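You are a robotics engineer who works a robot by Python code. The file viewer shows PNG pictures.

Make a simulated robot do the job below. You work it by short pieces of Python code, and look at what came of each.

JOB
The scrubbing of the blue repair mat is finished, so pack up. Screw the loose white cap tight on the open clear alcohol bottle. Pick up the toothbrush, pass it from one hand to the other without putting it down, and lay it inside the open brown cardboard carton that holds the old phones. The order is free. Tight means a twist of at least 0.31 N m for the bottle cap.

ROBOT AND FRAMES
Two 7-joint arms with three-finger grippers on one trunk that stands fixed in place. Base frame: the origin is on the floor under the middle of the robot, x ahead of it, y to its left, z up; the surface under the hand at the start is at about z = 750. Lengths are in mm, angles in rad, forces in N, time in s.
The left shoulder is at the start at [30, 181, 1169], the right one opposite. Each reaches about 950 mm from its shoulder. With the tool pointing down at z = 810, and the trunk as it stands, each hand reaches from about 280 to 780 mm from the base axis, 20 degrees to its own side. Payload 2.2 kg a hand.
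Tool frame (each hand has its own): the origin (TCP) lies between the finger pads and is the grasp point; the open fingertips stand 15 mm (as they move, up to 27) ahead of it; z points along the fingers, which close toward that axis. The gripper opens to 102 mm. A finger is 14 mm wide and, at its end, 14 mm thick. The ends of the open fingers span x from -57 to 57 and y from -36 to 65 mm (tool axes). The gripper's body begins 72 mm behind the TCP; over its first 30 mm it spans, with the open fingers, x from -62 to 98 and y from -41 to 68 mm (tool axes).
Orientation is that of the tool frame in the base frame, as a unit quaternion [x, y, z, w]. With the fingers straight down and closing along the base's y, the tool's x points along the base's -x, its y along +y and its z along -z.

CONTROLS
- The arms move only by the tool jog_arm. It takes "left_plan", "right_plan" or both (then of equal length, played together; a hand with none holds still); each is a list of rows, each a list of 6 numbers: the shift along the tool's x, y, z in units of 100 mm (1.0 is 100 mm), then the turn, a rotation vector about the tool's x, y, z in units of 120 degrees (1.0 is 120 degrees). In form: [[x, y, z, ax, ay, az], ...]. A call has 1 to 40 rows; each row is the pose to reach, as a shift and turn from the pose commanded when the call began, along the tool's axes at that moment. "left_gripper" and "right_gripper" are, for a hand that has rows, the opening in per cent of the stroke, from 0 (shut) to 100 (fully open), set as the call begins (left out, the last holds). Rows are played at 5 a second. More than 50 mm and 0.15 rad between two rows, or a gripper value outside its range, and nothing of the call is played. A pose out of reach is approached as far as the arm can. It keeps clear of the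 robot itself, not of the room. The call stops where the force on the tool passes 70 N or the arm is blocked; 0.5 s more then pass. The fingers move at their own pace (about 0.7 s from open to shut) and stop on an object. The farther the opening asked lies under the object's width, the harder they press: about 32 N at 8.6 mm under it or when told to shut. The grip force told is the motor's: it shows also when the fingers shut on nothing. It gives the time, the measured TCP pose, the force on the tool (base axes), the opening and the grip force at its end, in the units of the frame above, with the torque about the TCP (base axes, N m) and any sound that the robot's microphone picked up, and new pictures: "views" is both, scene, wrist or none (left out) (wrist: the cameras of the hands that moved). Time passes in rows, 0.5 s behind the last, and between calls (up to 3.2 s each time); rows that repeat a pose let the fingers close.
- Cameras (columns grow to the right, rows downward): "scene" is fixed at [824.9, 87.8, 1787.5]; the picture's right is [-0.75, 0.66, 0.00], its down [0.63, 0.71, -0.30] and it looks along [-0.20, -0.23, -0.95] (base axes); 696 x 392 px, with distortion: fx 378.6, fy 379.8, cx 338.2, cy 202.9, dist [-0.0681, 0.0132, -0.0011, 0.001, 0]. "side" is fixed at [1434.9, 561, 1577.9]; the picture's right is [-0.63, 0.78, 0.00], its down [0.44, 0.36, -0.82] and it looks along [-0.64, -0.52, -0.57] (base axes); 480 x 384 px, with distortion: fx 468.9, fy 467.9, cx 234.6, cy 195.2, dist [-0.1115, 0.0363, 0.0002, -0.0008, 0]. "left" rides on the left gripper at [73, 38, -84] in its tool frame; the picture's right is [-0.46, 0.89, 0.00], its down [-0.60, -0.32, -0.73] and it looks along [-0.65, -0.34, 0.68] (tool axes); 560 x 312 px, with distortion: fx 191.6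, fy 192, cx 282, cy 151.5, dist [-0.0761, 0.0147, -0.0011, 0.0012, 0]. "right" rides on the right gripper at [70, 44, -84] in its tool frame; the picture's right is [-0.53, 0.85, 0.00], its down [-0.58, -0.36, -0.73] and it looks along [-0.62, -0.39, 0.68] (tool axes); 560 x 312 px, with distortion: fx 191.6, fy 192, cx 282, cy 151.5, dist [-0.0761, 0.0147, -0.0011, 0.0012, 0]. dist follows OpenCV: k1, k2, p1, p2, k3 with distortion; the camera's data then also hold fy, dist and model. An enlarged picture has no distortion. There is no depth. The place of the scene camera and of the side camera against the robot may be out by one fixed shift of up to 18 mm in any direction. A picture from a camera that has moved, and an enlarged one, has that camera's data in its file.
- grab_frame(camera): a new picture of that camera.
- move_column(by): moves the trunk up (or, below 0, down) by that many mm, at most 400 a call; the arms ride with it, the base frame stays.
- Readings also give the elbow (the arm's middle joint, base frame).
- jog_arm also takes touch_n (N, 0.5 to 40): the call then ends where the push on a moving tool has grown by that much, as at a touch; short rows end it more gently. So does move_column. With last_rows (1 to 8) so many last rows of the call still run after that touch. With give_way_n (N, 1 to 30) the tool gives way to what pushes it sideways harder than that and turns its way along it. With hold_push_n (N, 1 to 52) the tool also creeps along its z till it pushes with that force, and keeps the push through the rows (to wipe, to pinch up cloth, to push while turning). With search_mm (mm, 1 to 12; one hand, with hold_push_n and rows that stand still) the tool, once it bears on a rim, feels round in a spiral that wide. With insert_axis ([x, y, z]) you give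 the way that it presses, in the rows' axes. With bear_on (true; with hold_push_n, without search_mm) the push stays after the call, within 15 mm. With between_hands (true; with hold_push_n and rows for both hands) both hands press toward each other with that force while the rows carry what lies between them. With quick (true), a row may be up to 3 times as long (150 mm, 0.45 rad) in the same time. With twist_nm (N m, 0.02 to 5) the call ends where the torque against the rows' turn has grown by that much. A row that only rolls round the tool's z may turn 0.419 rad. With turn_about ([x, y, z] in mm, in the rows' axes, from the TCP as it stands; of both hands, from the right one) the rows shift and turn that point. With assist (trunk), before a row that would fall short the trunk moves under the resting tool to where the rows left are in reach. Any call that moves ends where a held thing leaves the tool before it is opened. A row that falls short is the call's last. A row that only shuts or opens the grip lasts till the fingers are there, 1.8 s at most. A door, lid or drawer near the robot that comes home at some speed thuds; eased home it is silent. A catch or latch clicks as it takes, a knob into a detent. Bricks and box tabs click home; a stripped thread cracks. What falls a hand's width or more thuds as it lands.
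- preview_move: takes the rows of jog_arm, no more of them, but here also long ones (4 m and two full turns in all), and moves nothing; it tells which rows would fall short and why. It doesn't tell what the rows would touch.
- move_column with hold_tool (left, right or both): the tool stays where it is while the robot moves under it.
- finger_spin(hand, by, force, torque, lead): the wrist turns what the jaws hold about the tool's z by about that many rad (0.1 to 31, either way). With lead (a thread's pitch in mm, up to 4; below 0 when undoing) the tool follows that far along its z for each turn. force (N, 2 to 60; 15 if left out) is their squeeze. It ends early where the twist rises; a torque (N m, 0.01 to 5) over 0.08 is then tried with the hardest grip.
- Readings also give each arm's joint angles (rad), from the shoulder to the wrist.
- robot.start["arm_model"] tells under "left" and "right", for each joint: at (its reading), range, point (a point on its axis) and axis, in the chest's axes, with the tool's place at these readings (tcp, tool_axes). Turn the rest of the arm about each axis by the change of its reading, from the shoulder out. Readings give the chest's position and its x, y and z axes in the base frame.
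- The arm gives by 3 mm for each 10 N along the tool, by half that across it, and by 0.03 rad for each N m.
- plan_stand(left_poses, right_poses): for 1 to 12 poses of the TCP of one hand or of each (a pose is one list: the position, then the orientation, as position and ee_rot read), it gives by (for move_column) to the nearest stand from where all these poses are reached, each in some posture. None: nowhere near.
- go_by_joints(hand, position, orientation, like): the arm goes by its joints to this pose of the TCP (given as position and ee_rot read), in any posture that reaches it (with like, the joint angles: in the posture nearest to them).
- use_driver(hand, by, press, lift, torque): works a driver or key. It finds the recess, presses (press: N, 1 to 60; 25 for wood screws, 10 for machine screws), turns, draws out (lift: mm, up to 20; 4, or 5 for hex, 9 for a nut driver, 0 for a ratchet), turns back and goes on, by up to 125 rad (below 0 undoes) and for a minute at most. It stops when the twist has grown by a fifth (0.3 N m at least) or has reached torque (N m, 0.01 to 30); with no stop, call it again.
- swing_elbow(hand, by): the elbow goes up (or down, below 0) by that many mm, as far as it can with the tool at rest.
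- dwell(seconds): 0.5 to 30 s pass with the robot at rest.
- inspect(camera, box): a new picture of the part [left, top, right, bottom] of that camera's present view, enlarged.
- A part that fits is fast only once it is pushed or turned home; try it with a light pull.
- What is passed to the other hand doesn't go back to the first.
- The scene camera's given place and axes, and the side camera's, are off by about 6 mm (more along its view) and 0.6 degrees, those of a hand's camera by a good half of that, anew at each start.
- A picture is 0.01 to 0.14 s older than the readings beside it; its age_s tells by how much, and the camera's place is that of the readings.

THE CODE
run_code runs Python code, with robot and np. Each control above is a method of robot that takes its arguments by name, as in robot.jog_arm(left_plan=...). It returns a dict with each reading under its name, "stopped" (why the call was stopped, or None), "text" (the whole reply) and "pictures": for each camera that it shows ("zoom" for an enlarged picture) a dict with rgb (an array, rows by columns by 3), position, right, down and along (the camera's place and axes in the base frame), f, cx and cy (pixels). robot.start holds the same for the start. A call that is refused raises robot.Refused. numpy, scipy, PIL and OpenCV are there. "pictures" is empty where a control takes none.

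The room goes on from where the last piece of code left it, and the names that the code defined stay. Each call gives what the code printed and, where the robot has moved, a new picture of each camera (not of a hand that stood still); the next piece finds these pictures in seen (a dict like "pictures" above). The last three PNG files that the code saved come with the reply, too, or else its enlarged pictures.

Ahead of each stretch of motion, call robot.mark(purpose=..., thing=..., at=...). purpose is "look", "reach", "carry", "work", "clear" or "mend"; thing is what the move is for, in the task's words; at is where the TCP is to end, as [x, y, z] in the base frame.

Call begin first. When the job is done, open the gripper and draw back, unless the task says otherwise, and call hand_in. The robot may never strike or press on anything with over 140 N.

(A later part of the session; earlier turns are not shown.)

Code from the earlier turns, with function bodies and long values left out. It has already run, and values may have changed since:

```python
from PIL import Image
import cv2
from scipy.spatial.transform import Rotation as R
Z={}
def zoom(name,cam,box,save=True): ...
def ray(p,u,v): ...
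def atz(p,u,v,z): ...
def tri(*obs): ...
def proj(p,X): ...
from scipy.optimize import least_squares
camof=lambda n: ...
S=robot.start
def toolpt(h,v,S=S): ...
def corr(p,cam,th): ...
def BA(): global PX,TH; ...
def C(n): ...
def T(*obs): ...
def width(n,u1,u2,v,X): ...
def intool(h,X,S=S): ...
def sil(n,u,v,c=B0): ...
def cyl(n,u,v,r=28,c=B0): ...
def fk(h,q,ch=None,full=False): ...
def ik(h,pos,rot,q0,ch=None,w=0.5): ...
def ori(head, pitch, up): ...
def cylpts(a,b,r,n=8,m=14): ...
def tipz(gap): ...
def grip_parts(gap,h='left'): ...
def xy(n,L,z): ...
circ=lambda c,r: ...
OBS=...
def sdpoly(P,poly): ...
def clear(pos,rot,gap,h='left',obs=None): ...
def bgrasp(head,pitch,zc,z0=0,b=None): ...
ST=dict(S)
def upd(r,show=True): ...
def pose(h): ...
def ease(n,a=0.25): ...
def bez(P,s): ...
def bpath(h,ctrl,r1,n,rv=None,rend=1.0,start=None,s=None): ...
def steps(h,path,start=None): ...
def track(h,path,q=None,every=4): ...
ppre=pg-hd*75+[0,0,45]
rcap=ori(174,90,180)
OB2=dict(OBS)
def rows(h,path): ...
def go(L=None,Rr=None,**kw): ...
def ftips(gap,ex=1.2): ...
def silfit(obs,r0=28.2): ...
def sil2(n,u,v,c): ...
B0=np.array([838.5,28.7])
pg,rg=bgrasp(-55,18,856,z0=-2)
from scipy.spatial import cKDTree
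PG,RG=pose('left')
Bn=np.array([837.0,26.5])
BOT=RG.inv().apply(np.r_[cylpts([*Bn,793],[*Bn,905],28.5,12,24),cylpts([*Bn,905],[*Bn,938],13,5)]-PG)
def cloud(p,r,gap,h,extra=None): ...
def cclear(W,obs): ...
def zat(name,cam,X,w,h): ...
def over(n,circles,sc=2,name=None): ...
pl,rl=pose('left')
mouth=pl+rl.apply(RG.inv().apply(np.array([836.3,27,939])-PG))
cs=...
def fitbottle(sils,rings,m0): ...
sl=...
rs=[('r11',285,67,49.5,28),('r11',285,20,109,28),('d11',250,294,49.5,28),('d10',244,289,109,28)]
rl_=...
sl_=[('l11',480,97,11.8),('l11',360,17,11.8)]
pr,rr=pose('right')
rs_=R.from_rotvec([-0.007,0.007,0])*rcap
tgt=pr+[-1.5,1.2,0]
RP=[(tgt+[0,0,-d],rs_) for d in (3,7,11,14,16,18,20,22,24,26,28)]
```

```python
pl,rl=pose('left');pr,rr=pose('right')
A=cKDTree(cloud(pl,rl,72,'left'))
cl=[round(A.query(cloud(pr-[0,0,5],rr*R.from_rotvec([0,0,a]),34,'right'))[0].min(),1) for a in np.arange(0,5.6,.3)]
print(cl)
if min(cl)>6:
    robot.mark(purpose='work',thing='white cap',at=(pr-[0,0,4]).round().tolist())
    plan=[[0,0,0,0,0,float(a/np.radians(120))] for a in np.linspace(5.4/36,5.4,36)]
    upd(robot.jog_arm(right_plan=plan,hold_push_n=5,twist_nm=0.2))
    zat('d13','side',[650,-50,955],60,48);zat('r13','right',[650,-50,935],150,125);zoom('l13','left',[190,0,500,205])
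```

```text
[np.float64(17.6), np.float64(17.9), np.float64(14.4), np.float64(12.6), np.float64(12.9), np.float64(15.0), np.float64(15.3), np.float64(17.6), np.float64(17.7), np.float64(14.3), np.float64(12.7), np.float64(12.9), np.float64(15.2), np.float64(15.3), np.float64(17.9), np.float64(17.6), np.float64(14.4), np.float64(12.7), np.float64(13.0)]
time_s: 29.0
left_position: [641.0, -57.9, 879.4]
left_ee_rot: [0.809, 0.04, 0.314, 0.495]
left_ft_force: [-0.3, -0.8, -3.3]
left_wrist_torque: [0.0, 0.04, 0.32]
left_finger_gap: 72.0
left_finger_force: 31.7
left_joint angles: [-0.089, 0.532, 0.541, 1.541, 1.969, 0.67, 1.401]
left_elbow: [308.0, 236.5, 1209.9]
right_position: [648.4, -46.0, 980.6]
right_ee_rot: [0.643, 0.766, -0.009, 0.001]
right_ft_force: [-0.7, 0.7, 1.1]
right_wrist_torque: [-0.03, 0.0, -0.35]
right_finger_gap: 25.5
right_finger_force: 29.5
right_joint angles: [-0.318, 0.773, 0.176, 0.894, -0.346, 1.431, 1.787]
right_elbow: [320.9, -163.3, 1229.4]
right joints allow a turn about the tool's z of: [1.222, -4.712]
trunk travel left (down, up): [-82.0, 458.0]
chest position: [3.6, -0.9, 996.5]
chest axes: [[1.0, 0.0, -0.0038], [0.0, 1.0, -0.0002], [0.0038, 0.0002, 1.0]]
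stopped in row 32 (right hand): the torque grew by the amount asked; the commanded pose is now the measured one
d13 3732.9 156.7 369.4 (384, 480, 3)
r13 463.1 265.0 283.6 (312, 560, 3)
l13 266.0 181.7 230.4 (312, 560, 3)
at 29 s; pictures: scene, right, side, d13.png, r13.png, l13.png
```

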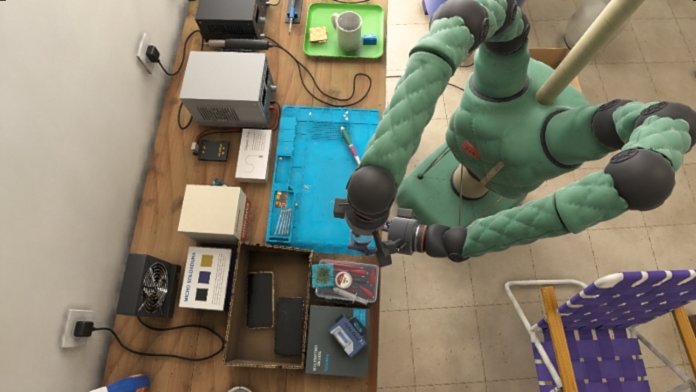

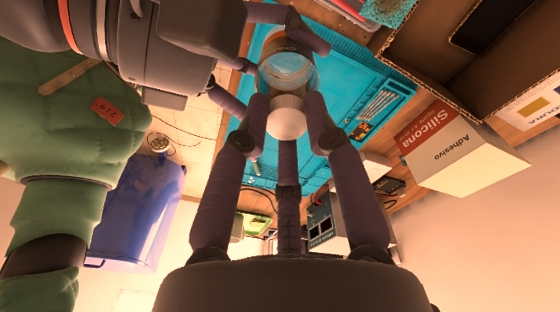

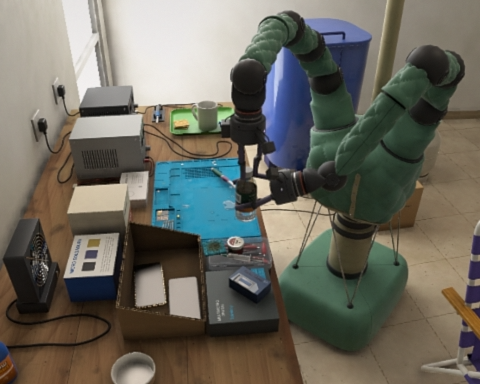

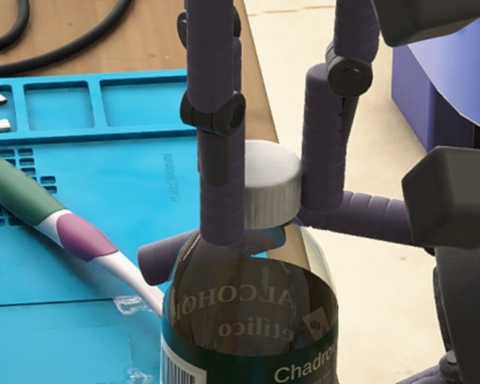

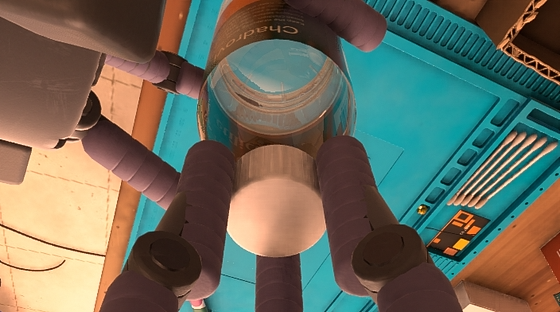

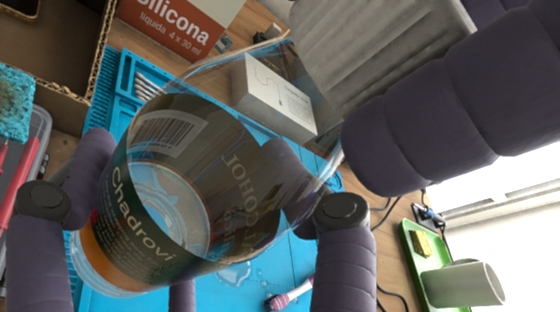

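```python
robot.mark(purpose='work',thing='white cap',at=pose('right')[0].round().tolist())
plan=[[0,0,0,0,0,float(a/np.radians(120))] for a in np.arange(1,16)*0.02]
upd(robot.jog_arm(right_plan=plan,twist_nm=0.1))
zat('d14','side',[650,-50,955],60,48);zoom('l14','left',[190,0,500,205])
```

```text
time_s: 30.1
left_position: [640.8, -59.8, 878.5]
left_ee_rot: [0.811, 0.033, 0.307, 0.497]
left_ft_force: [0.6, 0.5, -1.1]
left_wrist_torque: [0.02, 0.04, -0.06]
left_finger_gap: 72.0
left_finger_force: 31.5
left_joint angles: [-0.086, 0.543, 0.525, 1.541, 1.925, 0.672, 1.436]
left_elbow: [310.3, 234.4, 1207.8]
right_position: [648.7, -46.5, 980.1]
right_ee_rot: [0.654, 0.756, -0.01, -0.002]
right_ft_force: [0.4, 0.2, -0.6]
right_wrist_torque: [-0.03, 0.03, 0.04]
right_finger_gap: 25.5
right_finger_force: 29.4
right_joint angles: [-0.316, 0.78, 0.175, 0.887, -0.342, 1.438, 1.812]
right_elbow: [320.6, -163.5, 1228.6]
right joints allow a turn about the tool's z of: [1.222, -4.712]
trunk travel left (down, up): [-82.0, 458.0]
chest position: [4.2, 1.2, 996.2]
chest axes: [[1.0, 0.0, -0.004], [0.0, 1.0, -0.0002], [0.004, 0.0002, 1.0]]
stopped in row 4 (right hand): the torque grew by the amount asked; the commanded pose is now the measured one
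d14 3732.9 156.7 369.4 (384, 480, 3)
l14 266.0 181.7 230.4 (312, 560, 3)
at 30 s; pictures: scene, side, d14.png, l14.png
```

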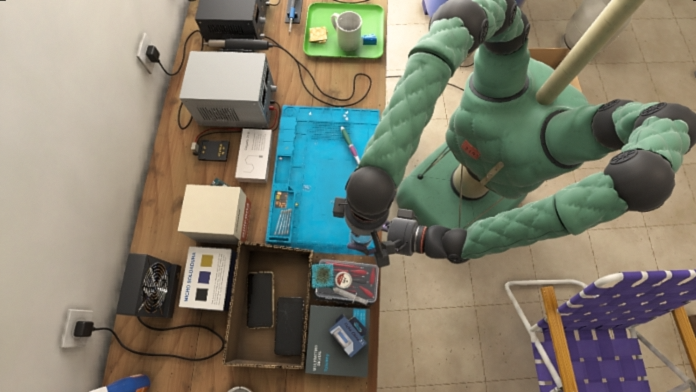

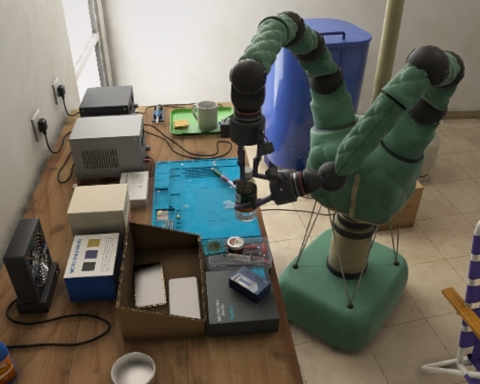

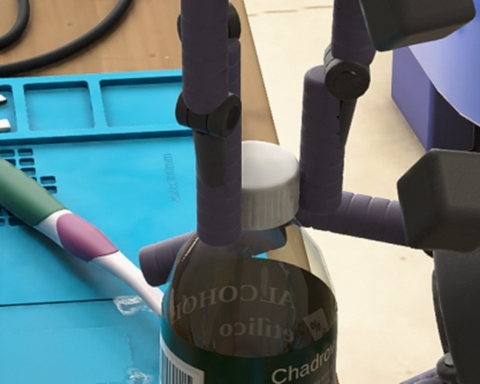

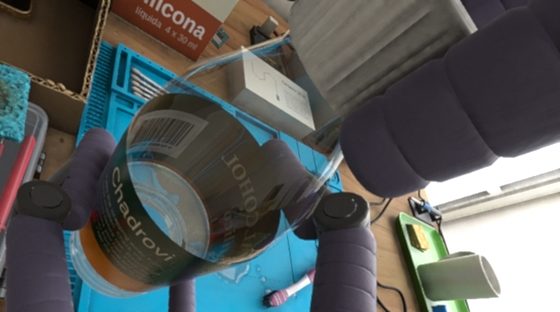

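```python
robot.mark(purpose='work',thing='white cap',at=pose('right')[0].round().tolist())
plan=[[0,0,0,0,0,float(a/np.radians(120))] for a in np.arange(1,25)*0.025]
upd(robot.jog_arm(right_plan=plan,twist_nm=0.45))
zat('d15','side',[650,-50,955],60,48);zoom('l15','left',[190,0,500,205])
```

```text
time_s: 33.6
left_position: [639.3, -59.6, 877.9]
left_ee_rot: [0.811, 0.035, 0.307, 0.497]
left_ft_force: [1.5, -1.0, -0.6]
left_wrist_torque: [0.12, 0.2, -0.13]
left_finger_gap: 72.0
left_finger_force: 31.3
left_joint angles: [-0.087, 0.543, 0.529, 1.539, 1.936, 0.67, 1.431]
left_elbow: [313.3, 232.3, 1210.5]
right_position: [648.4, -48.0, 979.4]
right_ee_rot: [0.722, 0.691, -0.009, -0.001]
right_ft_force: [-2.2, -0.7, -0.6]
right_wrist_torque: [-0.05, -0.09, 0.16]
right_finger_gap: 25.5
right_finger_force: 29.5
right_joint angles: [-0.314, 0.771, 0.185, 0.888, -0.342, 1.435, 2.002]
right_elbow: [320.9, -163.9, 1229.4]
right joints allow a turn about the tool's z of: [1.047, -4.887]
trunk travel left (down, up): [-82.0, 458.0]
chest position: [4.1, 1.2, 996.2]
chest axes: [[1.0, 0.0, -0.0039], [0.0, 1.0, -0.0002], [0.0039, 0.0002, 1.0]]
stopped in row 10 (right hand): the torque grew by the amount asked; the commanded pose is now the measured one
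d15 3732.9 156.7 369.4 (384, 480, 3)
l15 266.0 181.7 230.4 (312, 560, 3)
at 34 s; pictures: scene, right, side, d15.png, l15.png
```

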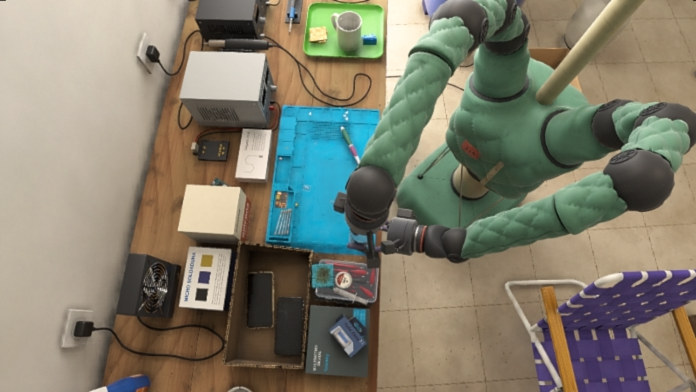

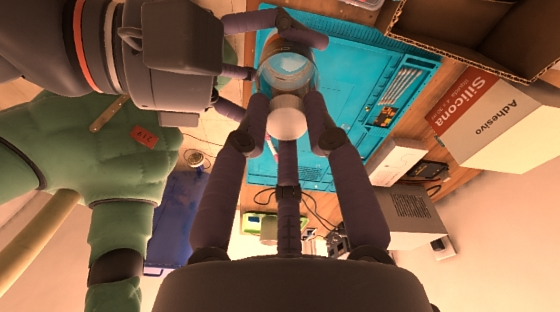

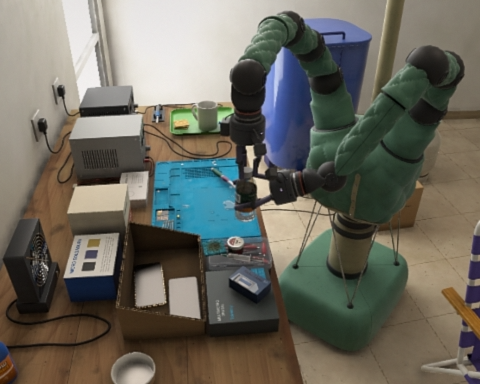

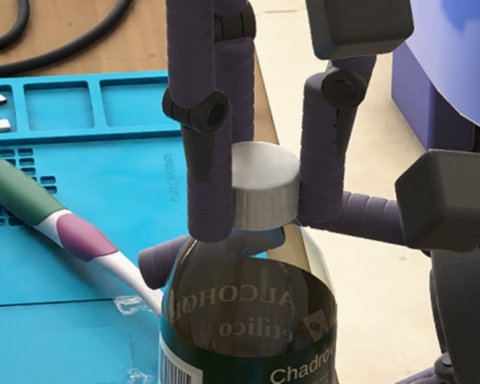

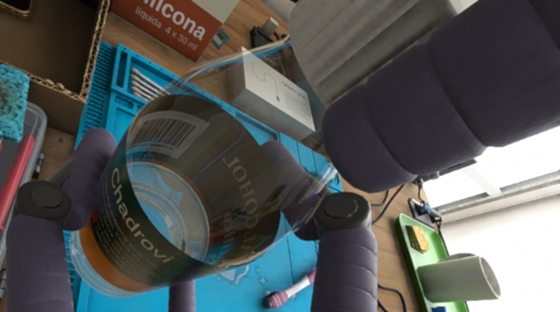

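```python
im=np.vstack([np.hstack([cv2.resize(Z[n]['rgb'][0:150,260:490],None,fx=2,fy=2,interpolation=cv2.INTER_CUBIC),cv2.resize(Z[n]['rgb'][90:240,80:310],None,fx=2,fy=2,interpolation=cv2.INTER_CUBIC)]) for n in ('l13','l14','l15')])
Image.fromarray(np.clip(im.astype(float)*1.6,0,255).astype('uint8')).save('cmp.png')
zoom('st2','scene',[300,118,416,184]);
print('tail',PX['tail'],'head',PX['head'])
print('purple start',T(('st',309,163),('dt',225,157),('lt',214,180),('r6',541,115)))
print('purple end',T(('st',337,227),('dt',263,184),('lt',299,185)))
print('green end',T(('st',303,159),('dt',219,155),('lt',205,183)))
print('head start',T(('st',375,309),('dt',310,230),('lt',386,152)))
for u1,v1,u2,v2,z in [(249,75,270,66,757),(262,108,288,97,758),(275,137,302,125,758),(289,163,314,155,759),(304,197,332,186,760),(324,226,345,220,761),(345,265,360,259,763),(363,312,384,305,764),(374,343,402,332,765)]:
    a,b=atz(C('st'),u1,v1,z),atz(C('st'),u2,v2,z);c=(a+b)/2;print(c.round(1),'s',round(np.linalg.norm(c-PX['tail']),0),'w',round(np.linalg.norm(a-b),1))
```

```text
st2 2226.9 231.0 500.0 (390, 696, 3)
tail [ 443.28298468 -349.6143499   756.92227802] head [ 506.32135782 -173.20276971  765.66388369]
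purple start (array([ 466.1, -283.2,  763.1]), [1.2, 0.8, 0.5, 0.7])
purple end (array([ 483.1, -243.7,  771.6]), [1.0, 0.5, 0.8])
green end (array([ 465.9, -286.9,  763.3]), [1.5, 1.1, 1.5])
head start (array([ 494. , -202.7,  764.7]), [1.7, 0.3, 1.7])
[ 447.7 -339.4  757. ] s 11.0 w 11.9
[ 454.4 -320.3  758. ] s 31.0 w 14.6
[ 460.  -303.8  758. ] s 49.0 w 15.2
[ 465.9 -287.5  759. ] s 66.0 w 13.3
[ 472.2 -268.4  760. ] s 86.0 w 15.2
[ 478.  -249.9  761. ] s 106.0 w 10.9
[ 486.2 -227.9  763. ] s 129.0 w 8.1
[ 495.6 -202.6  764. ] s 156.0 w 10.9
[ 501.  -186.5  765. ] s 173.0 w 14.8
at 34 s; pictures: cmp.png, st2.png
```

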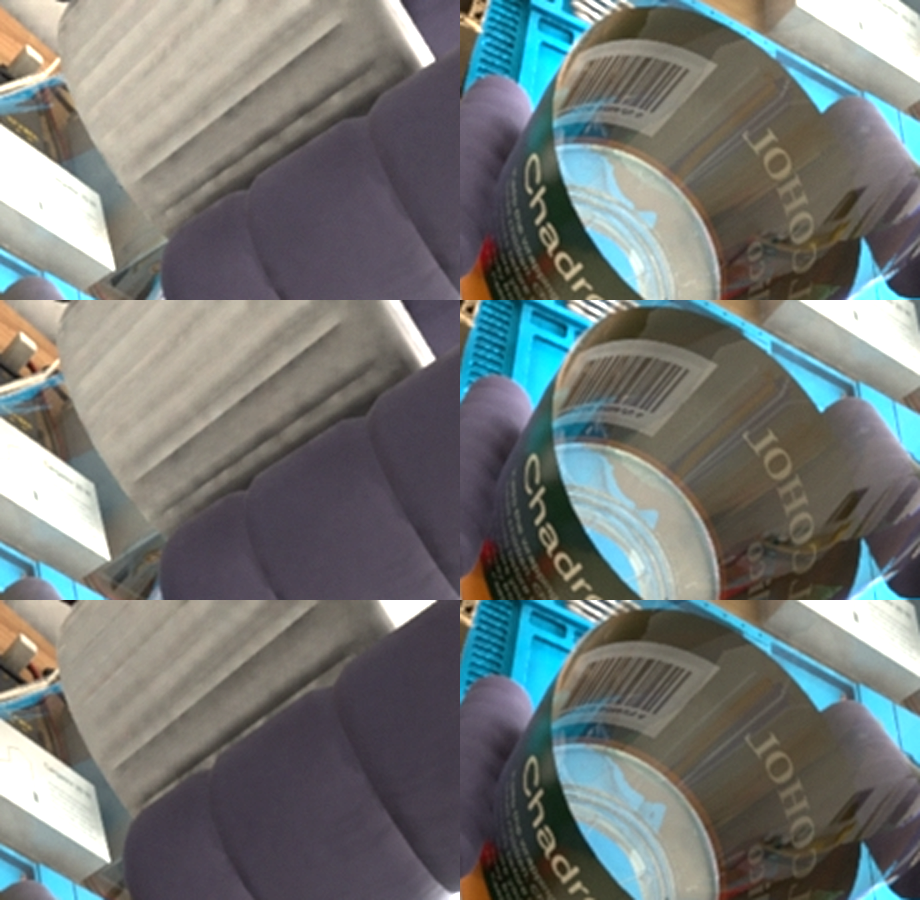

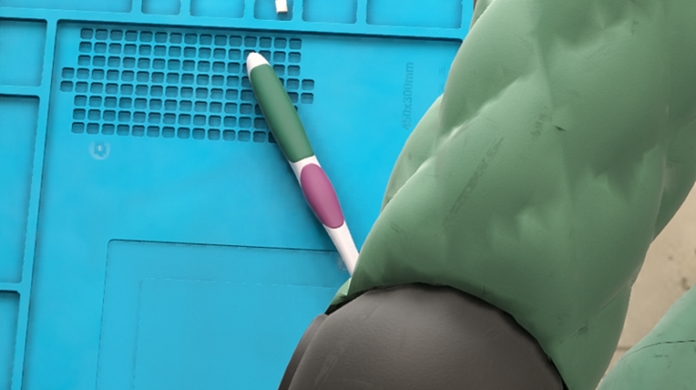

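```python
c1,c2,c3,c4=[PX['cart%d'%i] for i in (1,2,3,4)]
eu=(c4-c1)*[1,1,0];eu/=np.linalg.norm(eu);ev=(c2-c1)*[1,1,0];ev/=np.linalg.norm(ev)
WALL=np.array([[*(a+(b-a)*t)[:2],z] for a,b in((c1,c2),(c2,c3),(c3,c4),(c4,c1)) for t in np.linspace(0,1,120) for z in np.linspace(750,(a+(b-a)*t)[2],25)])
WT=cKDTree(WALL)
OB2['neck']=(circ(B0,16),945)
e330=np.array([np.cos(np.radians(330)),np.sin(np.radians(330)),0])
GL=e330*4.3+[0,0,18]      # brush centre in the left tool frame
ch=ST['chest position']
for u,v,h,p in [(52,60,-35,52),(52,70,-32,50),(55,65,-35,48),(52,75,-30,52),(52,70,-32,46)]:
    r=ori(h,p,330);X=c1*[1,1,0]+eu*u+ev*v+[0,0,774];P=X-r.apply(GL)
    q,e=ik('left',P,r,[-.3,1,.1,.6,1,.5,.5],ch)
    print((u,v,h,p),P.round(),q.round(2),round(e,1),[(round(WT.query(cloud(P,r,g,'left'))[0].min(),1),cclear(cloud(P,r,g,'left'),OB2)) for g in (20,42)],robot.plan_stand(left_poses=[list(P)+list(r.as_quat())])['text'])
bd=(PX['head']-PX['tail'])*[1,1,0];bd/=np.linalg.norm(bd);baz=np.degrees(np.arctan2(bd[1],bd[0]));print(baz)
rpick=ori(baz-120,90,180);ppick=np.array([472.0,-269.2,780.5])
rho=ori(40-120,90,180);pho=np.array([670,-50,900.])
ax=np.array([np.cos(np.radians(40)),np.sin(np.radians(40)),0])
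rlo=ori(-50,20,330);plo=pho-[0,0,22]-ax*53-rlo.apply(GL)
for gl,gr in((45,20),(20,20),(20,42)): print(gl,gr,cKDTree(cloud(pho,rho,gr,'right')).query(cloud(plo,rlo,gl,'left'))[0].min())
print(ik('left',plo,rlo,ST['left_joint angles'],ch),ik('right',pho,rho,ST['right_joint angles'],ch),ik('right',ppick,rpick,ST['right_joint angles'],ch))
```

```text
(52, 60, -35, 52) [ 825. -114.  786.] [-0.28  1.41  0.13  0.43 -0.13  0.65  2.27] 0.0 [(np.float64(7.4), [(5.4, 'sponge'), (19.6, 'case')]), (np.float64(2.1), [(2.0, 'sponge'), (16.0, 'case')])] by: None
(52, 70, -32, 50) [ 831. -121.  785.] [-0.3   1.52 -0.2   0.75  2.86 -0.5  -0.68] 9.9 [(np.float64(9.4), [(6.9, 'sponge'), (16.4, 'case')]), (np.float64(1.1), [(6.0, 'sponge'), (16.4, 'case')])] by: None
(55, 65, -35, 48) [ 830. -115.  784.] [-0.26  1.36  0.18  0.48 -0.08  0.53  2.22] 0.0 [(np.float64(7.6), [(3.1, 'sponge'), (13.1, 'case')]), (np.float64(3.0), [(0.8, 'sponge'), (13.1, 'case')])] by: None
(52, 75, -30, 52) [ 835. -126.  786.] [-0.31  1.6  -0.2   0.59  2.86 -0.62 -0.65] 6.7 [(np.float64(8.0), [(10.1, 'sponge'), (20.2, 'case')]), (np.float64(0.4), [(10.1, 'sponge'), (20.2, 'case')])] by: None
(52, 70, -32, 46) [ 830. -121.  784.] [-0.29  1.48 -0.2   0.86  2.86 -0.36 -0.67] 8.7 [(np.float64(7.6), [(0.4, 'sponge'), (9.8, 'case')]), (np.float64(1.0), [(0.4, 'sponge'), (9.8, 'case')])] by: None
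70.33631467171563
45 20 11.209351181057054
20 20 13.311461369224773
20 42 8.062763473875284
(array([-0.15410996,  0.22709171,  1.0509439 ,  1.27982691,  2.07930813,
        0.55413886, -0.16946851]), np.float64(0.004489352925216688)) (array([-0.25439448,  0.86957905,  0.21834421,  0.86994377, -0.35235051,
        1.29238715,  1.76725907]), np.float64(0.0002865570412103788)) (array([ 0.18039469,  0.27786182,  0.47154743,  1.73126554, -0.568485  ,
        0.67707797,  1.13723489]), np.float64(0.0023740076545628506))
at 34 s; pictures: scene, side
```

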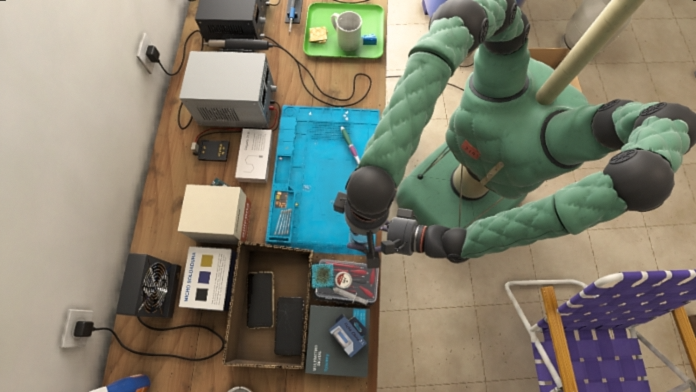

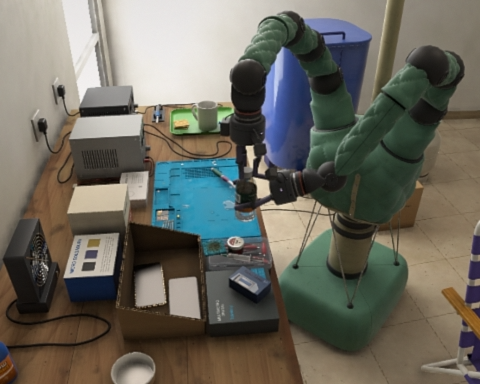

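```python
import time
def wd(h,P,r):
    sh=fk(h,ST[h+'_joint angles'],ch,True)[2][1];W=P-r.apply([0,0,228.5]);return round(np.linalg.norm(W-sh))
t0=time.time()
for hand,L in (('left',[(52,70,-30,p) for p in (48,44,40,36)]+[(52,100,-25,p) for p in (40,35,30)]),('right',[(45,80,h,p) for h in(-25,-15) for p in (58,54,50,46)]+[(40,110,-5,p) for p in (58,54,50)])):
  for u,v,h,p in L:
    r=ori(h,p,330);X=c1*[1,1,0]+eu*u+ev*v+[0,0,776];P=X-r.apply(GL)
    print(hand,(u,v,h,p),P.round(),wd(hand,P,r),[(round(WT.query(cloud(P,r,g,hand))[0].min(),1),cclear(cloud(P,r,g,hand),OB2)[0]) for g in (20,40)],robot.plan_stand(**{hand+'_poses':[list(P)+list(r.as_quat())]})['text'],robot.preview_move(**{hand+'_plan':rows(hand,[(P+[-100,0,100],r),(P,r)])})['text'][:150])
print(time.time()-t0)
```

```text
left (52, 70, -30, 48) [ 830. -122.  786.] 707 [(np.float64(7.7), (5.7, 'sponge')), (np.float64(1.0), (4.5, 'sponge'))] by: None left hand would fall short: row 1, 2 (row 1: the arm would meet the other arm; short by 48.0 mm and 0.628 rad; the last pose is in reach with the trun
left (52, 70, -30, 44) [ 830. -121.  785.] 696 [(np.float64(6.2), (-0.8, 'sponge')), (np.float64(0.7), (-0.8, 'sponge'))] by: None left hand would fall short: row 1, 2 (row 1: the arm would meet the other arm; short by 44.0 mm and 0.576 rad; the last pose is in reach with the trun
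left (52, 70, -30, 40) [ 829. -121.  784.] 686 [(np.float64(3.1), (-6.1, 'sponge')), (np.float64(0.5), (-6.1, 'sponge'))] by: None left hand would fall short: row 1, 2 (row 1: the arm would meet the other arm; short by 39.0 mm and 0.506 rad; the last pose is in reach with the trun
left (52, 70, -30, 36) [ 829. -121.  783.] 677 [(np.float64(1.8), (-10.1, 'sponge')), (np.float64(0.4), (-10.1, 'sponge'))] by: None left hand would fall short: row 1, 2 (row 1: the arm would meet the other arm; short by 30.0 mm and 0.419 rad; the last pose is in reach with the trun
left (52, 100, -25, 40) [ 850. -144.  784.] 711 [(np.float64(0.5), (2.7, 'sponge')), (np.float64(0.5), (2.7, 'sponge'))] by: None left hand would fall short: row 1, 2 (row 1: the arm would meet the other arm; short by 64.0 mm and 0.663 rad; the last pose is in reach with the trun
left (52, 100, -25, 35) [ 849. -143.  783.] 700 [(np.float64(0.9), (-0.3, 'sponge')), (np.float64(0.5), (-0.3, 'sponge'))] by: None left hand would fall short: row 1, 2 (row 1: the arm would meet the other arm; short by 58.0 mm and 0.593 rad; the last pose is in reach with the trun
left (52, 100, -25, 30) [ 849. -143.  781.] 691 [(np.float64(0.4), (-6.4, 'sponge')), (np.float64(0.4), (-6.4, 'sponge'))] by: None left hand would fall short: row 1, 2 (row 1: the arm would meet the other arm; short by 48.0 mm and 0.506 rad; the last pose is in reach with the trun
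right (45, 80, -25, 58) [ 834. -136.  789.] 700 [(np.float64(0.7), (23.3, 'sponge')), (np.float64(0.7), (22.5, 'sponge'))] by: None right hand would fall short: row 1, 2 (row 1: joint 4, 7 at its end (1 is at the shoulder); short by 77.0 mm and 1.292 rad; another posture of the arm
right (45, 80, -25, 54) [ 833. -135.  788.] 689 [(np.float64(0.7), (17.8, 'sponge')), (np.float64(0.6), (17.8, 'sponge'))] by: 0.0 right hand would fall short: row 1, 2 (row 1: joint 4, 7 at its end (1 is at the shoulder); short by 77.0 mm and 1.292 rad; another posture of the arm
right (45, 80, -25, 50) [ 832. -135.  787.] 678 [(np.float64(0.8), (12.5, 'sponge')), (np.float64(0.3), (12.5, 'sponge'))] by: 0.0 right hand would fall short: row 1, 2 (row 1: joint 4, 7 at its end (1 is at the shoulder); short by 76.0 mm and 1.292 rad; another posture of the arm
right (45, 80, -25, 46) [ 832. -135.  786.] 668 [(np.float64(0.6), (6.3, 'sponge')), (np.float64(0.4), (6.3, 'sponge'))] by: 0.0 right hand would fall short: row 1, 2 (row 1: joint 4, 7 at its end (1 is at the shoulder); short by 76.0 mm and 1.292 rad; another posture of the arm
right (45, 80, -15, 58) [ 833. -138.  789.] 690 [(np.float64(0.4), (24.6, 'sponge')), (np.float64(0.4), (21.1, 'sponge'))] by: None right hand would fall short: row 1, 2 (row 1: joint 4, 7 at its end (1 is at the shoulder); short by 69.0 mm and 1.1 rad; another posture of the arm r
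right (45, 80, -15, 54) [ 832. -138.  788.] 677 [(np.float64(0.5), (19.8, 'sponge')), (np.float64(0.5), (16.7, 'sponge'))] by: 0.0 right hand would fall short: row 1, 2 (row 1: joint 4, 7 at its end (1 is at the shoulder); short by 69.0 mm and 1.082 rad; another posture of the arm
right (45, 80, -15, 50) [ 831. -137.  787.] 665 [(np.float64(0.5), (14.8, 'sponge')), (np.float64(0.1), (12.6, 'sponge'))] by: 0.0 right hand would fall short: row 1, 2 (row 1: joint 4, 7 at its end (1 is at the shoulder); short by 66.0 mm and 1.082 rad; another posture of the arm
right (45, 80, -15, 46) [ 831. -137.  786.] 654 [(np.float64(0.6), (10.1, 'sponge')), (np.float64(0.1), (7.5, 'sponge'))] by: 0.0 right hand would fall short: row 1, 2 (row 1: joint 4, 7 at its end (1 is at the shoulder); short by 66.0 mm and 1.065 rad; another posture of the arm
right (40, 110, -5, 58) [ 850. -165.  789.] 700 [(np.float64(0.9), (49.6, 'sponge')), (np.float64(0.4), (49.3, 'sponge'))] by: None right hand would fall short: row 1, 2 (row 1: joint 4, 7 at its end (1 is at the shoulder); short by 69.0 mm and 0.873 rad; another posture of the arm
right (40, 110, -5, 54) [ 849. -165.  788.] 686 [(np.float64(0.4), (45.5, 'sponge')), (np.float64(0.3), (45.5, 'sponge'))] by: 0.0 right hand would fall short: row 1, 2 (row 1: joint 4, 7 at its end (1 is at the shoulder); short by 66.0 mm and 0.838 rad; another posture of the arm
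right (40, 110, -5, 50) [ 848. -165.  787.] 673 [(np.float64(0.5), (41.8, 'sponge')), (np.float64(0.4), (41.8, 'sponge'))] by: 0.0 right hand would fall short: row 1, 2 (row 1: joint 4, 7 at its end (1 is at the shoulder); short by 66.0 mm and 0.838 rad; another posture of the arm
11.82551383972168
at 34 s; pictures: scene, side
```

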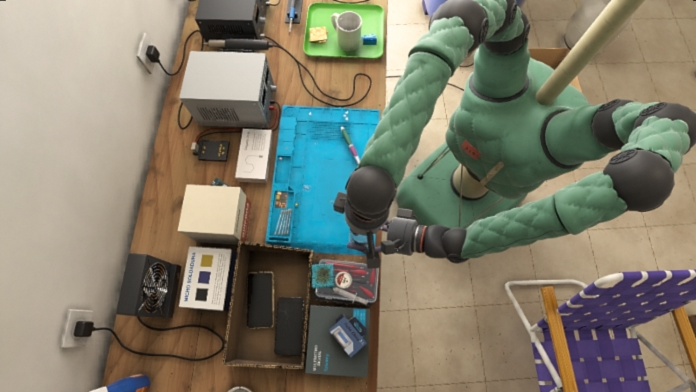

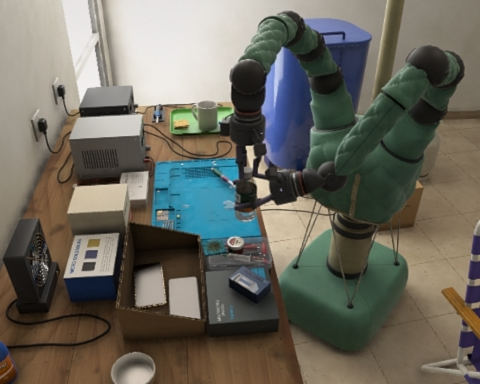

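```python
print('wd at bottle grasp',wd('left',PG,RG))
r=ori(-30,48,330);P=np.array([830,-122,786.])
print(robot.preview_move(left_plan=rows('left',[pose('left'),(P+[-100,0,100],r),(P,r)]),right_plan=rows('right',[([450,-400,1000],rpick)]*3))['text'])
SH={h:fk(h,ST[h+'_joint angles'],ch,True)[2][1] for h in('left','right')}
from scipy.ndimage import distance_transform_edt, map_coordinates
g0=np.array([600,-330,745.]);gs=2.5;gn=(200,190,100)
G=np.stack(np.meshgrid(*[g0[i]+gs*np.arange(gn[i]) for i in range(2)],indexing='ij'),-1).reshape(-1,2)
H=np.full(len(G),0.)
OB3=dict(OB2);OB3['sil']=(np.array([atz(corr(S['pictures']['scene'],'scene',TH),u,v,860)[:2] for u,v in[(185,184),(241,187),(235,236),(177,231)]]),865)
for k,(poly,top) in OB3.items(): H=np.where(sdpoly(G,poly)<1,np.maximum(H,top),H)
for a,b in((c1,c2),(c2,c3),(c3,c4),(c4,c1)):
    e=(b-a)[:2];t=np.clip((G-a[:2])@e/(e@e),0,1);d=np.linalg.norm(G-a[:2]-t[:,None]*e,axis=1);H=np.where(d<3,np.maximum(H,a[2]+t*(b[2]-a[2])+1),H)
occ=(g0[2]+gs*np.arange(gn[2]))[None,None,:]<=H.reshape(gn[:2])[:,:,None]
DF=distance_transform_edt(~occ)*gs
def dist(W): return map_coordinates(DF,((W-g0)/gs).T,order=1,cval=99)
res=[]
t0=time.time()
for hand in('left','right'):
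  PC=np.vstack([np.vstack(list(grip_parts(g,hand).values())) for g in (38,)])[::3]
  for up in (30,90,330,150,270):
    single={30:210,90:90,330:330,150:330,270:90}[up];gl=np.array([4.3*np.cos(np.radians(single)),4.3*np.sin(np.radians(single)),19])
    for h in range(-55,16,10):
      a=np.array([np.cos(np.radians(h+90)),np.sin(np.radians(h+90)),0])
      for p in range(34,62,4):
        r=ori(h,p,up);Wp=r.apply(PC-gl);wz=r.apply(np.array([0,0,-228.5])-gl)
        for u in range(40,125,10):
          for v in range(40,135,10):
            X=c1*[1,1,0]+eu*u+ev*v+[0,0,778]
            w=np.linalg.norm(X+wz-SH[hand])
            if w>700 or w<675: continue
            ok=[s_ for s_ in(32,50,85) if all(13<(E-c1)@eu<275 and 15<(E-c1)@ev<163 for E in (X-a*s_,X+a*(188-s_)))]
            if ok: res.append((round(float(dist(Wp+X).min()),1),hand,up,h,p,u,v,round(w),ok))
print(time.time()-t0)
for hand in('left','right'):
  for up in (30,90,330,150,270):
    for x in sorted([x for x in res if x[1]==hand and x[2]==up],reverse=True)[:4]: print(x)
```

```text
wd at bottle grasp 676
every row is in reach
0.8119945526123047
(2.8, 'left', 30, -15, 34, 60, 90, 696, [50])
(2.6, 'left', 30, -25, 38, 60, 80, 695, [32, 50])
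(2.6, 'left', 30, -25, 38, 50, 90, 700, [32])
(2.6, 'left', 30, -25, 38, 50, 80, 691, [32])
(2.5, 'left', 90, -25, 42, 60, 80, 700, [32, 50])
(2.2, 'left', 90, -25, 42, 60, 70, 691, [32, 50])
(0.0, 'left', 90, -15, 38, 100, 70, 698, [85])
(0.0, 'left', 90, -15, 38, 90, 70, 694, [85])
(2.1, 'left', 330, -25, 42, 60, 80, 700, [32, 50])
(1.0, 'left', 330, -35, 42, 50, 70, 693, [32])
(0.5, 'left', 330, -35, 46, 50, 60, 694, [32])
(0.4, 'left', 330, -25, 42, 60, 70, 691, [32, 50])
(0.0, 'left', 150, -15, 38, 90, 70, 699, [85])
(0.0, 'left', 150, -15, 34, 110, 70, 699, [85])
(0.0, 'left', 150, -15, 34, 100, 70, 694, [85])
(0.0, 'left', 150, -15, 34, 90, 80, 699, [85])
(1.4, 'left', 270, -25, 42, 50, 70, 692, [32])
(0.0, 'left', 270, -15, 38, 90, 70, 699, [85])
(0.0, 'left', 270, -15, 34, 110, 70, 699, [85])
(0.0, 'left', 270, -15, 34, 100, 70, 694, [85])
(23.0, 'right', 30, -5, 46, 100, 90, 700, [85])
(21.9, 'right', 30, -5, 38, 110, 110, 698, [50])
(20.8, 'right', 30, -15, 50, 70, 90, 696, [50])
(19.9, 'right', 30, -15, 42, 90, 100, 696, [32, 50, 85])
(17.9, 'right', 90, -5, 46, 100, 100, 700, [85])
(17.1, 'right', 90, -5, 50, 90, 90, 698, [85])
(16.8, 'right', 90, -5, 34, 120, 120, 700, [32, 50])
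(16.6, 'right', 90, -5, 38, 110, 110, 694, [50])
(15.0, 'right', 330, -15, 50, 80, 90, 698, [50])
(13.0, 'right', 330, -5, 50, 90, 90, 698, [85])
(12.6, 'right', 330, -25, 50, 70, 80, 698, [32, 50])
(11.1, 'right', 330, -15, 46, 80, 90, 687, [50])
(13.8, 'right', 150, -5, 50, 80, 90, 696, [85])
(13.8, 'right', 150, -15, 50, 70, 90, 696, [50])
(13.8, 'right', 150, -15, 50, 60, 100, 694, [32, 50])
(13.8, 'right', 150, -15, 50, 60, 90, 688, [50])
(16.3, 'right', 270, -15, 50, 60, 90, 688, [50])
(14.2, 'right', 270, -15, 50, 60, 100, 694, [32, 50])
(11.9, 'right', 270, -5, 50, 80, 90, 696, [85])
(10.2, 'right', 270, -15, 46, 60, 90, 676, [50])
at 34 s; pictures: scene, side
```

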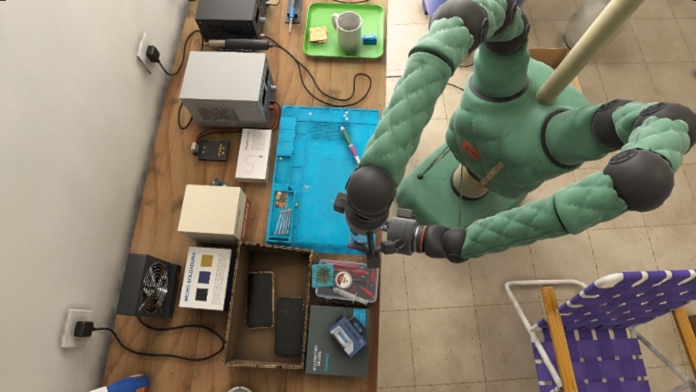

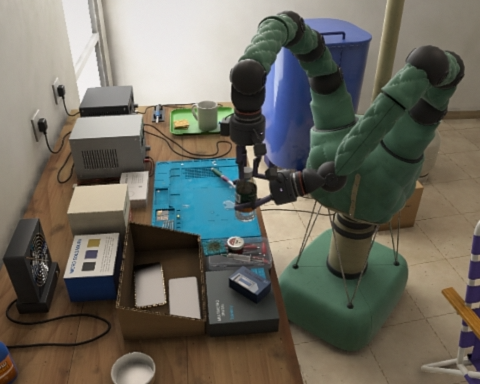

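```python
def glof(up,z=19):
    single={30:210,90:90,330:330,150:330,270:90,210:210}[up];return np.array([4.3*np.cos(np.radians(single)),4.3*np.sin(np.radians(single)),z])
rpickL=ori(baz-120,90,180);ppickL=np.r_[(PX['tail']+bd*90)[:2],780.5]-rpickL.apply(e330*4.3)
print('pick',ppickL,ik('left',ppickL,rpickL,S['left_joint angles'],ch))
HO=np.array([550,-120,930.])
for az,pR,pL_ in((130,42,60),(145,45,55),(115,40,58)):
  ax=np.array([np.cos(np.radians(az)),np.sin(np.radians(az)),0])
  rL=ori(az+90,pL_,330);PL=HO-rL.apply(glof(330,21))
  print(az,'left',ik('left',PL,rL,S['left_joint angles'],ch)[0].round(2),wd('left',PL,rL),(rL*rpickL.inv()).magnitude())
  for up in (30,90,150):
    rR=ori(az-90,pR,up);PR=HO-ax*54-rR.apply(glof(up,18))
    print('   ',up,ik('right',PR,rR,ST['right_joint angles'],ch)[0].round(2),[round(cKDTree(cloud(PL,rL,gl,'left')).query(cloud(PR,rR,gr,'right'))[0].min(),1) for gl,gr in((20,42),(20,20),(40,20))])
for up,h,p,u,v in[(30,-15,50,70,90),(90,-12,50,70,95),(150,-15,50,62,100)]:
    r=ori(h,p,up);P=c1*[1,1,0]+eu*u+ev*v+[0,0,778]-r.apply(glof(up))
    q,e=ik('right',P,r,[0,1.2,.2,.6,-.3,.6,2],ch);print(up,q.round(2),e)
res=[];hand='right'
PC=np.vstack(list(grip_parts(38,hand).values()))[::3]
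for up in (30,90,150):
    gl=glof(up,18)
    for h in range(-35,6,5):
      a=np.array([np.cos(np.radians(h+90)),np.sin(np.radians(h+90)),0])
      for p in range(44,62,2):
        r=ori(h,p,up);Wp=r.apply(PC-gl);wz=r.apply(np.array([0,0,-228.5])-gl)
        for u in range(40,105,5):
          for v in range(60,135,5):
            X=c1*[1,1,0]+eu*u+ev*v+[0,0,783]
            w=np.linalg.norm(X+wz-SH[hand])
            if w>703 or w<685: continue
            if all(15<(E-c1)@eu<275 and 18<(E-c1)@ev<163 for E in (X-a*37,X+a*151)): res.append((round(float(dist(Wp+X).min()),1),hand,up,h,p,u,v,round(w)))
for up in (30,90,150):
    for x in sorted([x for x in res if x[2]==up],reverse=True)[:3]+sorted([x for x in res if x[2]==up and x[4]>=54],reverse=True)[:2]: print(x)
```

```text
pick [ 477.61708883 -266.30973243  780.5       ] (array([-0.76118935,  1.12594492,  0.19638499,  1.0929977 , -0.30057356,
        0.99425891,  0.09302019]), np.float64(0.0013518704211793898))
130 left [-0.39  1.    0.03  0.95  0.15  1.52  0.6 ] 672 1.1546334111323373
    30 [ 0.14 -0.24  1.01  1.4   0.69  0.48  1.13] [np.float64(0.8), np.float64(9.6), np.float64(4.5)]
    90 [ 0.15 -0.37  1.24  1.24  0.63  0.54  0.14] [np.float64(11.1), np.float64(14.1), np.float64(9.7)]
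    150 [ 0.14  0.24  0.12  1.99 -2.14 -0.36  1.84] [np.float64(0.6), np.float64(9.6), np.float64(4.5)]
145 left [-0.35  0.88  0.09  1.1   0.27  1.35  0.75] 645 1.4200817578761196
    30 [0.14 0.03 0.71 1.41 0.6  0.69 1.02] [np.float64(1.1), np.float64(9.7), np.float64(4.7)]
    90 [ 0.16 -0.06  0.89  1.28  0.58  0.72 -0.01] [np.float64(10.8), np.float64(13.9), np.float64(9.4)]
    150 [ 0.14  0.32  0.15  1.78 -2.47 -0.61  1.98] [np.float64(1.3), np.float64(9.7), np.float64(4.8)]
115 left [-0.41  1.19 -0.05  0.73  0.12  1.77  0.41] 703 0.9505548567854054
    30 [ 0.08 -0.51  1.28  1.39  0.58  0.26  1.45] [np.float64(1.4), np.float64(9.9), np.float64(5.0)]
    90 [ 0.1   0.15  0.18  2.14 -1.09 -0.17  2.04] [np.float64(10.5), np.float64(13.6), np.float64(9.1)]
    150 [ 0.09  0.06  0.34  2.02 -1.31 -0.15  1.22] [np.float64(1.8), np.float64(10.0), np.float64(5.1)]
30 [-0.1   1.96 -0.45  0.03 -0.59  1.    3.  ] 14.759934935752568
90 [-0.09  1.12  0.42  0.46 -0.87  0.62  2.34] 0.0024423872148471573
150 [-0.09  1.2   0.19  0.62 -0.94  0.63  1.4 ] 0.0005453246870613687
(27.3, 'right', 30, -20, 50, 70, 90, 702)
(25.6, 'right', 30, -15, 48, 80, 95, 701)
(25.4, 'right', 30, -15, 46, 85, 95, 700)
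(14.5, 'right', 30, -15, 54, 55, 95, 700)
(14.0, 'right', 30, -25, 54, 55, 80, 702)
(21.8, 'right', 90, -15, 46, 90, 100, 701)
(19.8, 'right', 90, -20, 44, 85, 105, 702)
(19.5, 'right', 90, -15, 48, 85, 95, 700)
(10.3, 'right', 90, -25, 54, 65, 75, 702)
(8.4, 'right', 90, -20, 54, 65, 85, 701)
(21.3, 'right', 150, -15, 52, 65, 95, 702)
(19.7, 'right', 150, -15, 52, 60, 95, 698)
(18.9, 'right', 150, -20, 52, 60, 85, 697)
(15.6, 'right', 150, -15, 54, 55, 95, 700)
(14.5, 'right', 150, -20, 54, 55, 85, 699)
at 34 s; pictures: none, as the robot has not moved
```

```python
AZ=135;ax=np.array([np.cos(np.radians(AZ)),np.sin(np.radians(AZ)),0])
HO=np.array([560,-125,920.])
rHL=ori(AZ+90,58,330);rHR=ori(AZ-90,44,90)
park=np.array([625,-330,1030.])
pr,rr=pose('right');pl,rl=pose('left')
print('PSU corner',T(('s1',110,168),('d1',0,140)) if 0 else tri((corr(S['pictures']['scene'],'scene',TH),259,100),(corr(S['pictures']['side'],'side',TH),137,139)))
n=22
RP=[(pr,rr)]*3+[(pr+[0,0,d],rr) for d in (4,13,26)]
RP+=bpath('right',[pr+[0,-10,70],[640,-200,1045],park],rHR,n-3,start=RP[-1],s=ease(n,0.25)[3:]*1.0-ease(n,0.25)[2]*(1-np.linspace(0,1,n-3)))
rset=R.from_rotvec([0.006,-0.005,0])*rg
pset=PG+[1.5,0.5,0]
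LP=[(pl,rl)]*7+bpath('left',[pl+[45,18,45],pset+[-5,-5,95],pset+[0,-1,65],pset+[0,0,9]],rset,22)
RP+=[RP[-1]]*(len(LP)-len(RP))
BOT=np.r_[BOT,RG.inv().apply(cylpts([*Bn,925],[*Bn,942],15,3)-PG)]
for (p,r),(p2,r2) in list(zip(LP,RP))[4::2]:
    A=cloud(p,r,72,'left',BOT);Bc=cloud(p2,r2,42,'right')
    print(p.round(),p2.round(),round(cKDTree(A).query(Bc)[0].min(),1),cclear(A,OBS))
print(steps('left',LP),steps('right',RP));qpark=track('right',RP)
print(robot.preview_move(left_plan=rows('left',LP+[(ppre,rg),(np.array([600,-100,900]),ori(-55,55,120)),(ppickL+[0,0,60],rpickL),(ppickL,rpickL)]),right_plan=rows('right',RP+[RP[-1]]*4))['text'])
def armpts(h,q):
    p,r,J=fk(h,q,ch,True);J=J[1:]+[p];return np.vstack([np.linspace(a,b,15) for a,b in zip(J,J[1:])])
print('arm axes apart',cKDTree(armpts('right',qpark)).query(armpts('left',ik('left',ppickL+[0,0,60],rpickL,S['left_joint angles'],ch)[0]))[0].min())
```

```text
PSU corner (array([ 603.5, -515.8,  878.4]), [3.0, 3.0])
[639. -60. 878.] [648. -48. 992.] 4.1 [(36.9, 'case'), (62.8, 'sponge')]
[639. -60. 878.] [ 648.  -50. 1010.] 16.7 [(36.9, 'case'), (62.8, 'sponge')]
[644. -58. 882.] [ 648.  -61. 1022.] 26.3 [(36.2, 'case'), (59.5, 'sponge')]
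[659. -52. 893.] [ 646.  -84. 1032.] 30.7 [(37.8, 'case'), (44.2, 'tin')]
[691. -39. 908.] [ 644. -116. 1038.] 61.0 [(23.8, 'tin'), (44.4, 'sponge')]
[729. -24. 920.] [ 642. -155. 1040.] 111.0 [(33.7, 'tin'), (52.7, 'syr')]
[764.  -9. 926.] [ 638. -199. 1040.] 168.2 [(39.7, 'tin'), (57.6, 'syr')]
[793.   3. 924.] [ 634. -246. 1038.] 230.2 [(39.1, 'tin'), (45.4, 'ficha')]
[813.  12. 916.] [ 629. -291. 1034.] 287.3 [(33.6, 'ficha'), (41.6, 'tin')]
[825.  17. 901.] [ 626. -319. 1031.] 325.5 [(18.0, 'ficha'), (41.4, 'syr')]
[829.  19. 882.] [ 625. -330. 1030.] 344.7 [(7.7, 'ficha'), (26.3, 'case')]
[830.  20. 869.] [ 625. -330. 1030.] 350.5 [(7.2, 'ficha'), (12.8, 'case')]
[830.  20. 864.] [ 625. -330. 1030.] 352.4 [(7.1, 'ficha'), (7.9, 'case')]
(np.float64(21.5), 0.001) (np.float64(24.7), 0.073)
0 [648. -48. 979.] [-0.31  0.79  0.18  0.87 -0.34  1.44  1.99] 0.0
4 [648. -48. 992.] [-0.31  0.79  0.16  0.85 -0.34  1.47  1.99] 0.0
8 [ 648.  -61. 1022.] [-0.31  0.65  0.2   0.97 -0.33  1.33  1.86] 0.0
12 [ 644. -116. 1038.] [-0.2   0.41  0.27  1.19 -0.27  1.05  1.55] 0.0
16 [ 638. -199. 1040.] [ 0.    0.24  0.31  1.33 -0.02  0.84  1.02] 0.0
20 [ 629. -291. 1034.] [0.26 0.19 0.33 1.33 0.38 0.86 0.33] 0.0
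24 [ 625. -330. 1030.] [0.37 0.22 0.33 1.29 0.53 0.94 0.08] 0.0
28 [ 625. -330. 1030.] [0.37 0.22 0.33 1.29 0.53 0.94 0.08] 0.0
left hand would fall short: row 31, 32, 33 (row 31: joint 7 at its end (1 is at the shoulder); short by 102.0 mm and 0.471 rad; another posture of the arm reaches the last pose; with assist the robot looks for a place from which the rows are in reach)
arm axes apart 149.77652329245998
at 34 s; pictures: scene, side
```

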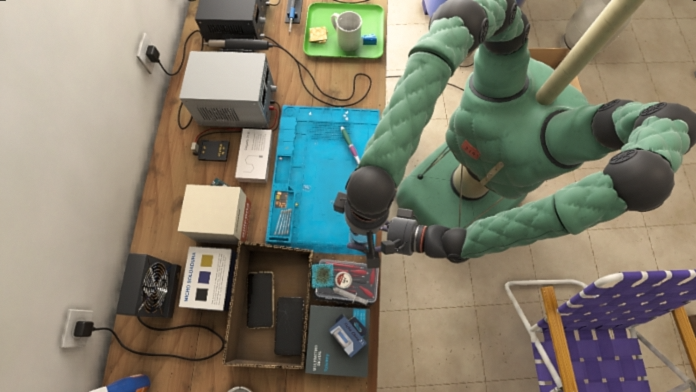

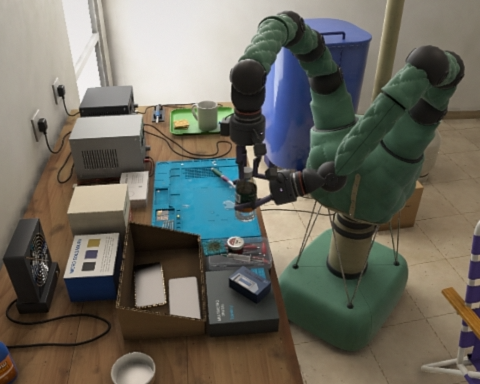

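```python
park=np.array([610,-380,1030.])
RP=[(pr,rr)]*3+[(pr+[0,0,d],rr) for d in (4,13,26)]
RP+=bpath('right',[pr+[0,-10,70],[635,-220,1045],park],rHR,n-3,start=RP[-1],s=ease(n,0.25)[3:]*1.0-ease(n,0.25)[2]*(1-np.linspace(0,1,n-3)))
RP+=[RP[-1]]*(len(LP)-len(RP))
robot.mark(purpose='carry',thing='alcohol bottle',at=pset.round().tolist())
go(LP,RP,right_gripper=43)
print(pset,(pose('left')[1]*rset.inv()).as_rotvec())
zoom('s16','scene',[285,280,401,346]);zoom('d16','side',[190,215,280,290])
```

```text
time_s: 41.2
left_position: [830.9, 19.3, 864.2]
left_ee_rot: [0.81, 0.029, 0.315, 0.493]
left_ft_force: [0.0, -0.6, -1.7]
left_wrist_torque: [-0.01, 0.01, 0.03]
left_finger_gap: 72.0
left_finger_force: 31.5
left_joint angles: [0.054, 1.157, 0.08, 0.883, 1.255, 0.759, 2.164]
left_elbow: [389.3, 233.8, 1085.2]
right_position: [611.1, -380.5, 1031.4]
right_ee_rot: [0.35, 0.851, 0.362, 0.147]
right_ft_force: [1.0, 1.1, -0.3]
right_wrist_torque: [-0.03, 0.0, 0.03]
right_finger_gap: 41.4
right_finger_force: 0.1
right_joint angles: [0.461, 0.23, 0.293, 1.255, 0.541, 1.038, 0.017]
right_elbow: [181.8, -363.3, 1278.7]
left joints allow a turn about the tool's z of: [5.411, -0.873]
right joints allow a turn about the tool's z of: [2.967, -2.967]
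trunk travel left (down, up): [-82.0, 458.0]
chest position: [4.7, -0.6, 996.5]
chest axes: [[1.0, 0.0, -0.004], [0.0, 1.0, 0.0009], [0.004, -0.0009, 1.0]]
[829.7  19.9 855. ] [ 0.00409811  0.00141193 -0.00936241]
s16 2188.9 320.4 -445.8 (390, 696, 3)
d16 2380.2 237.7 -101.0 (384, 480, 3)
at 41 s; pictures: scene, right, left, side, s16.png, d16.png
```

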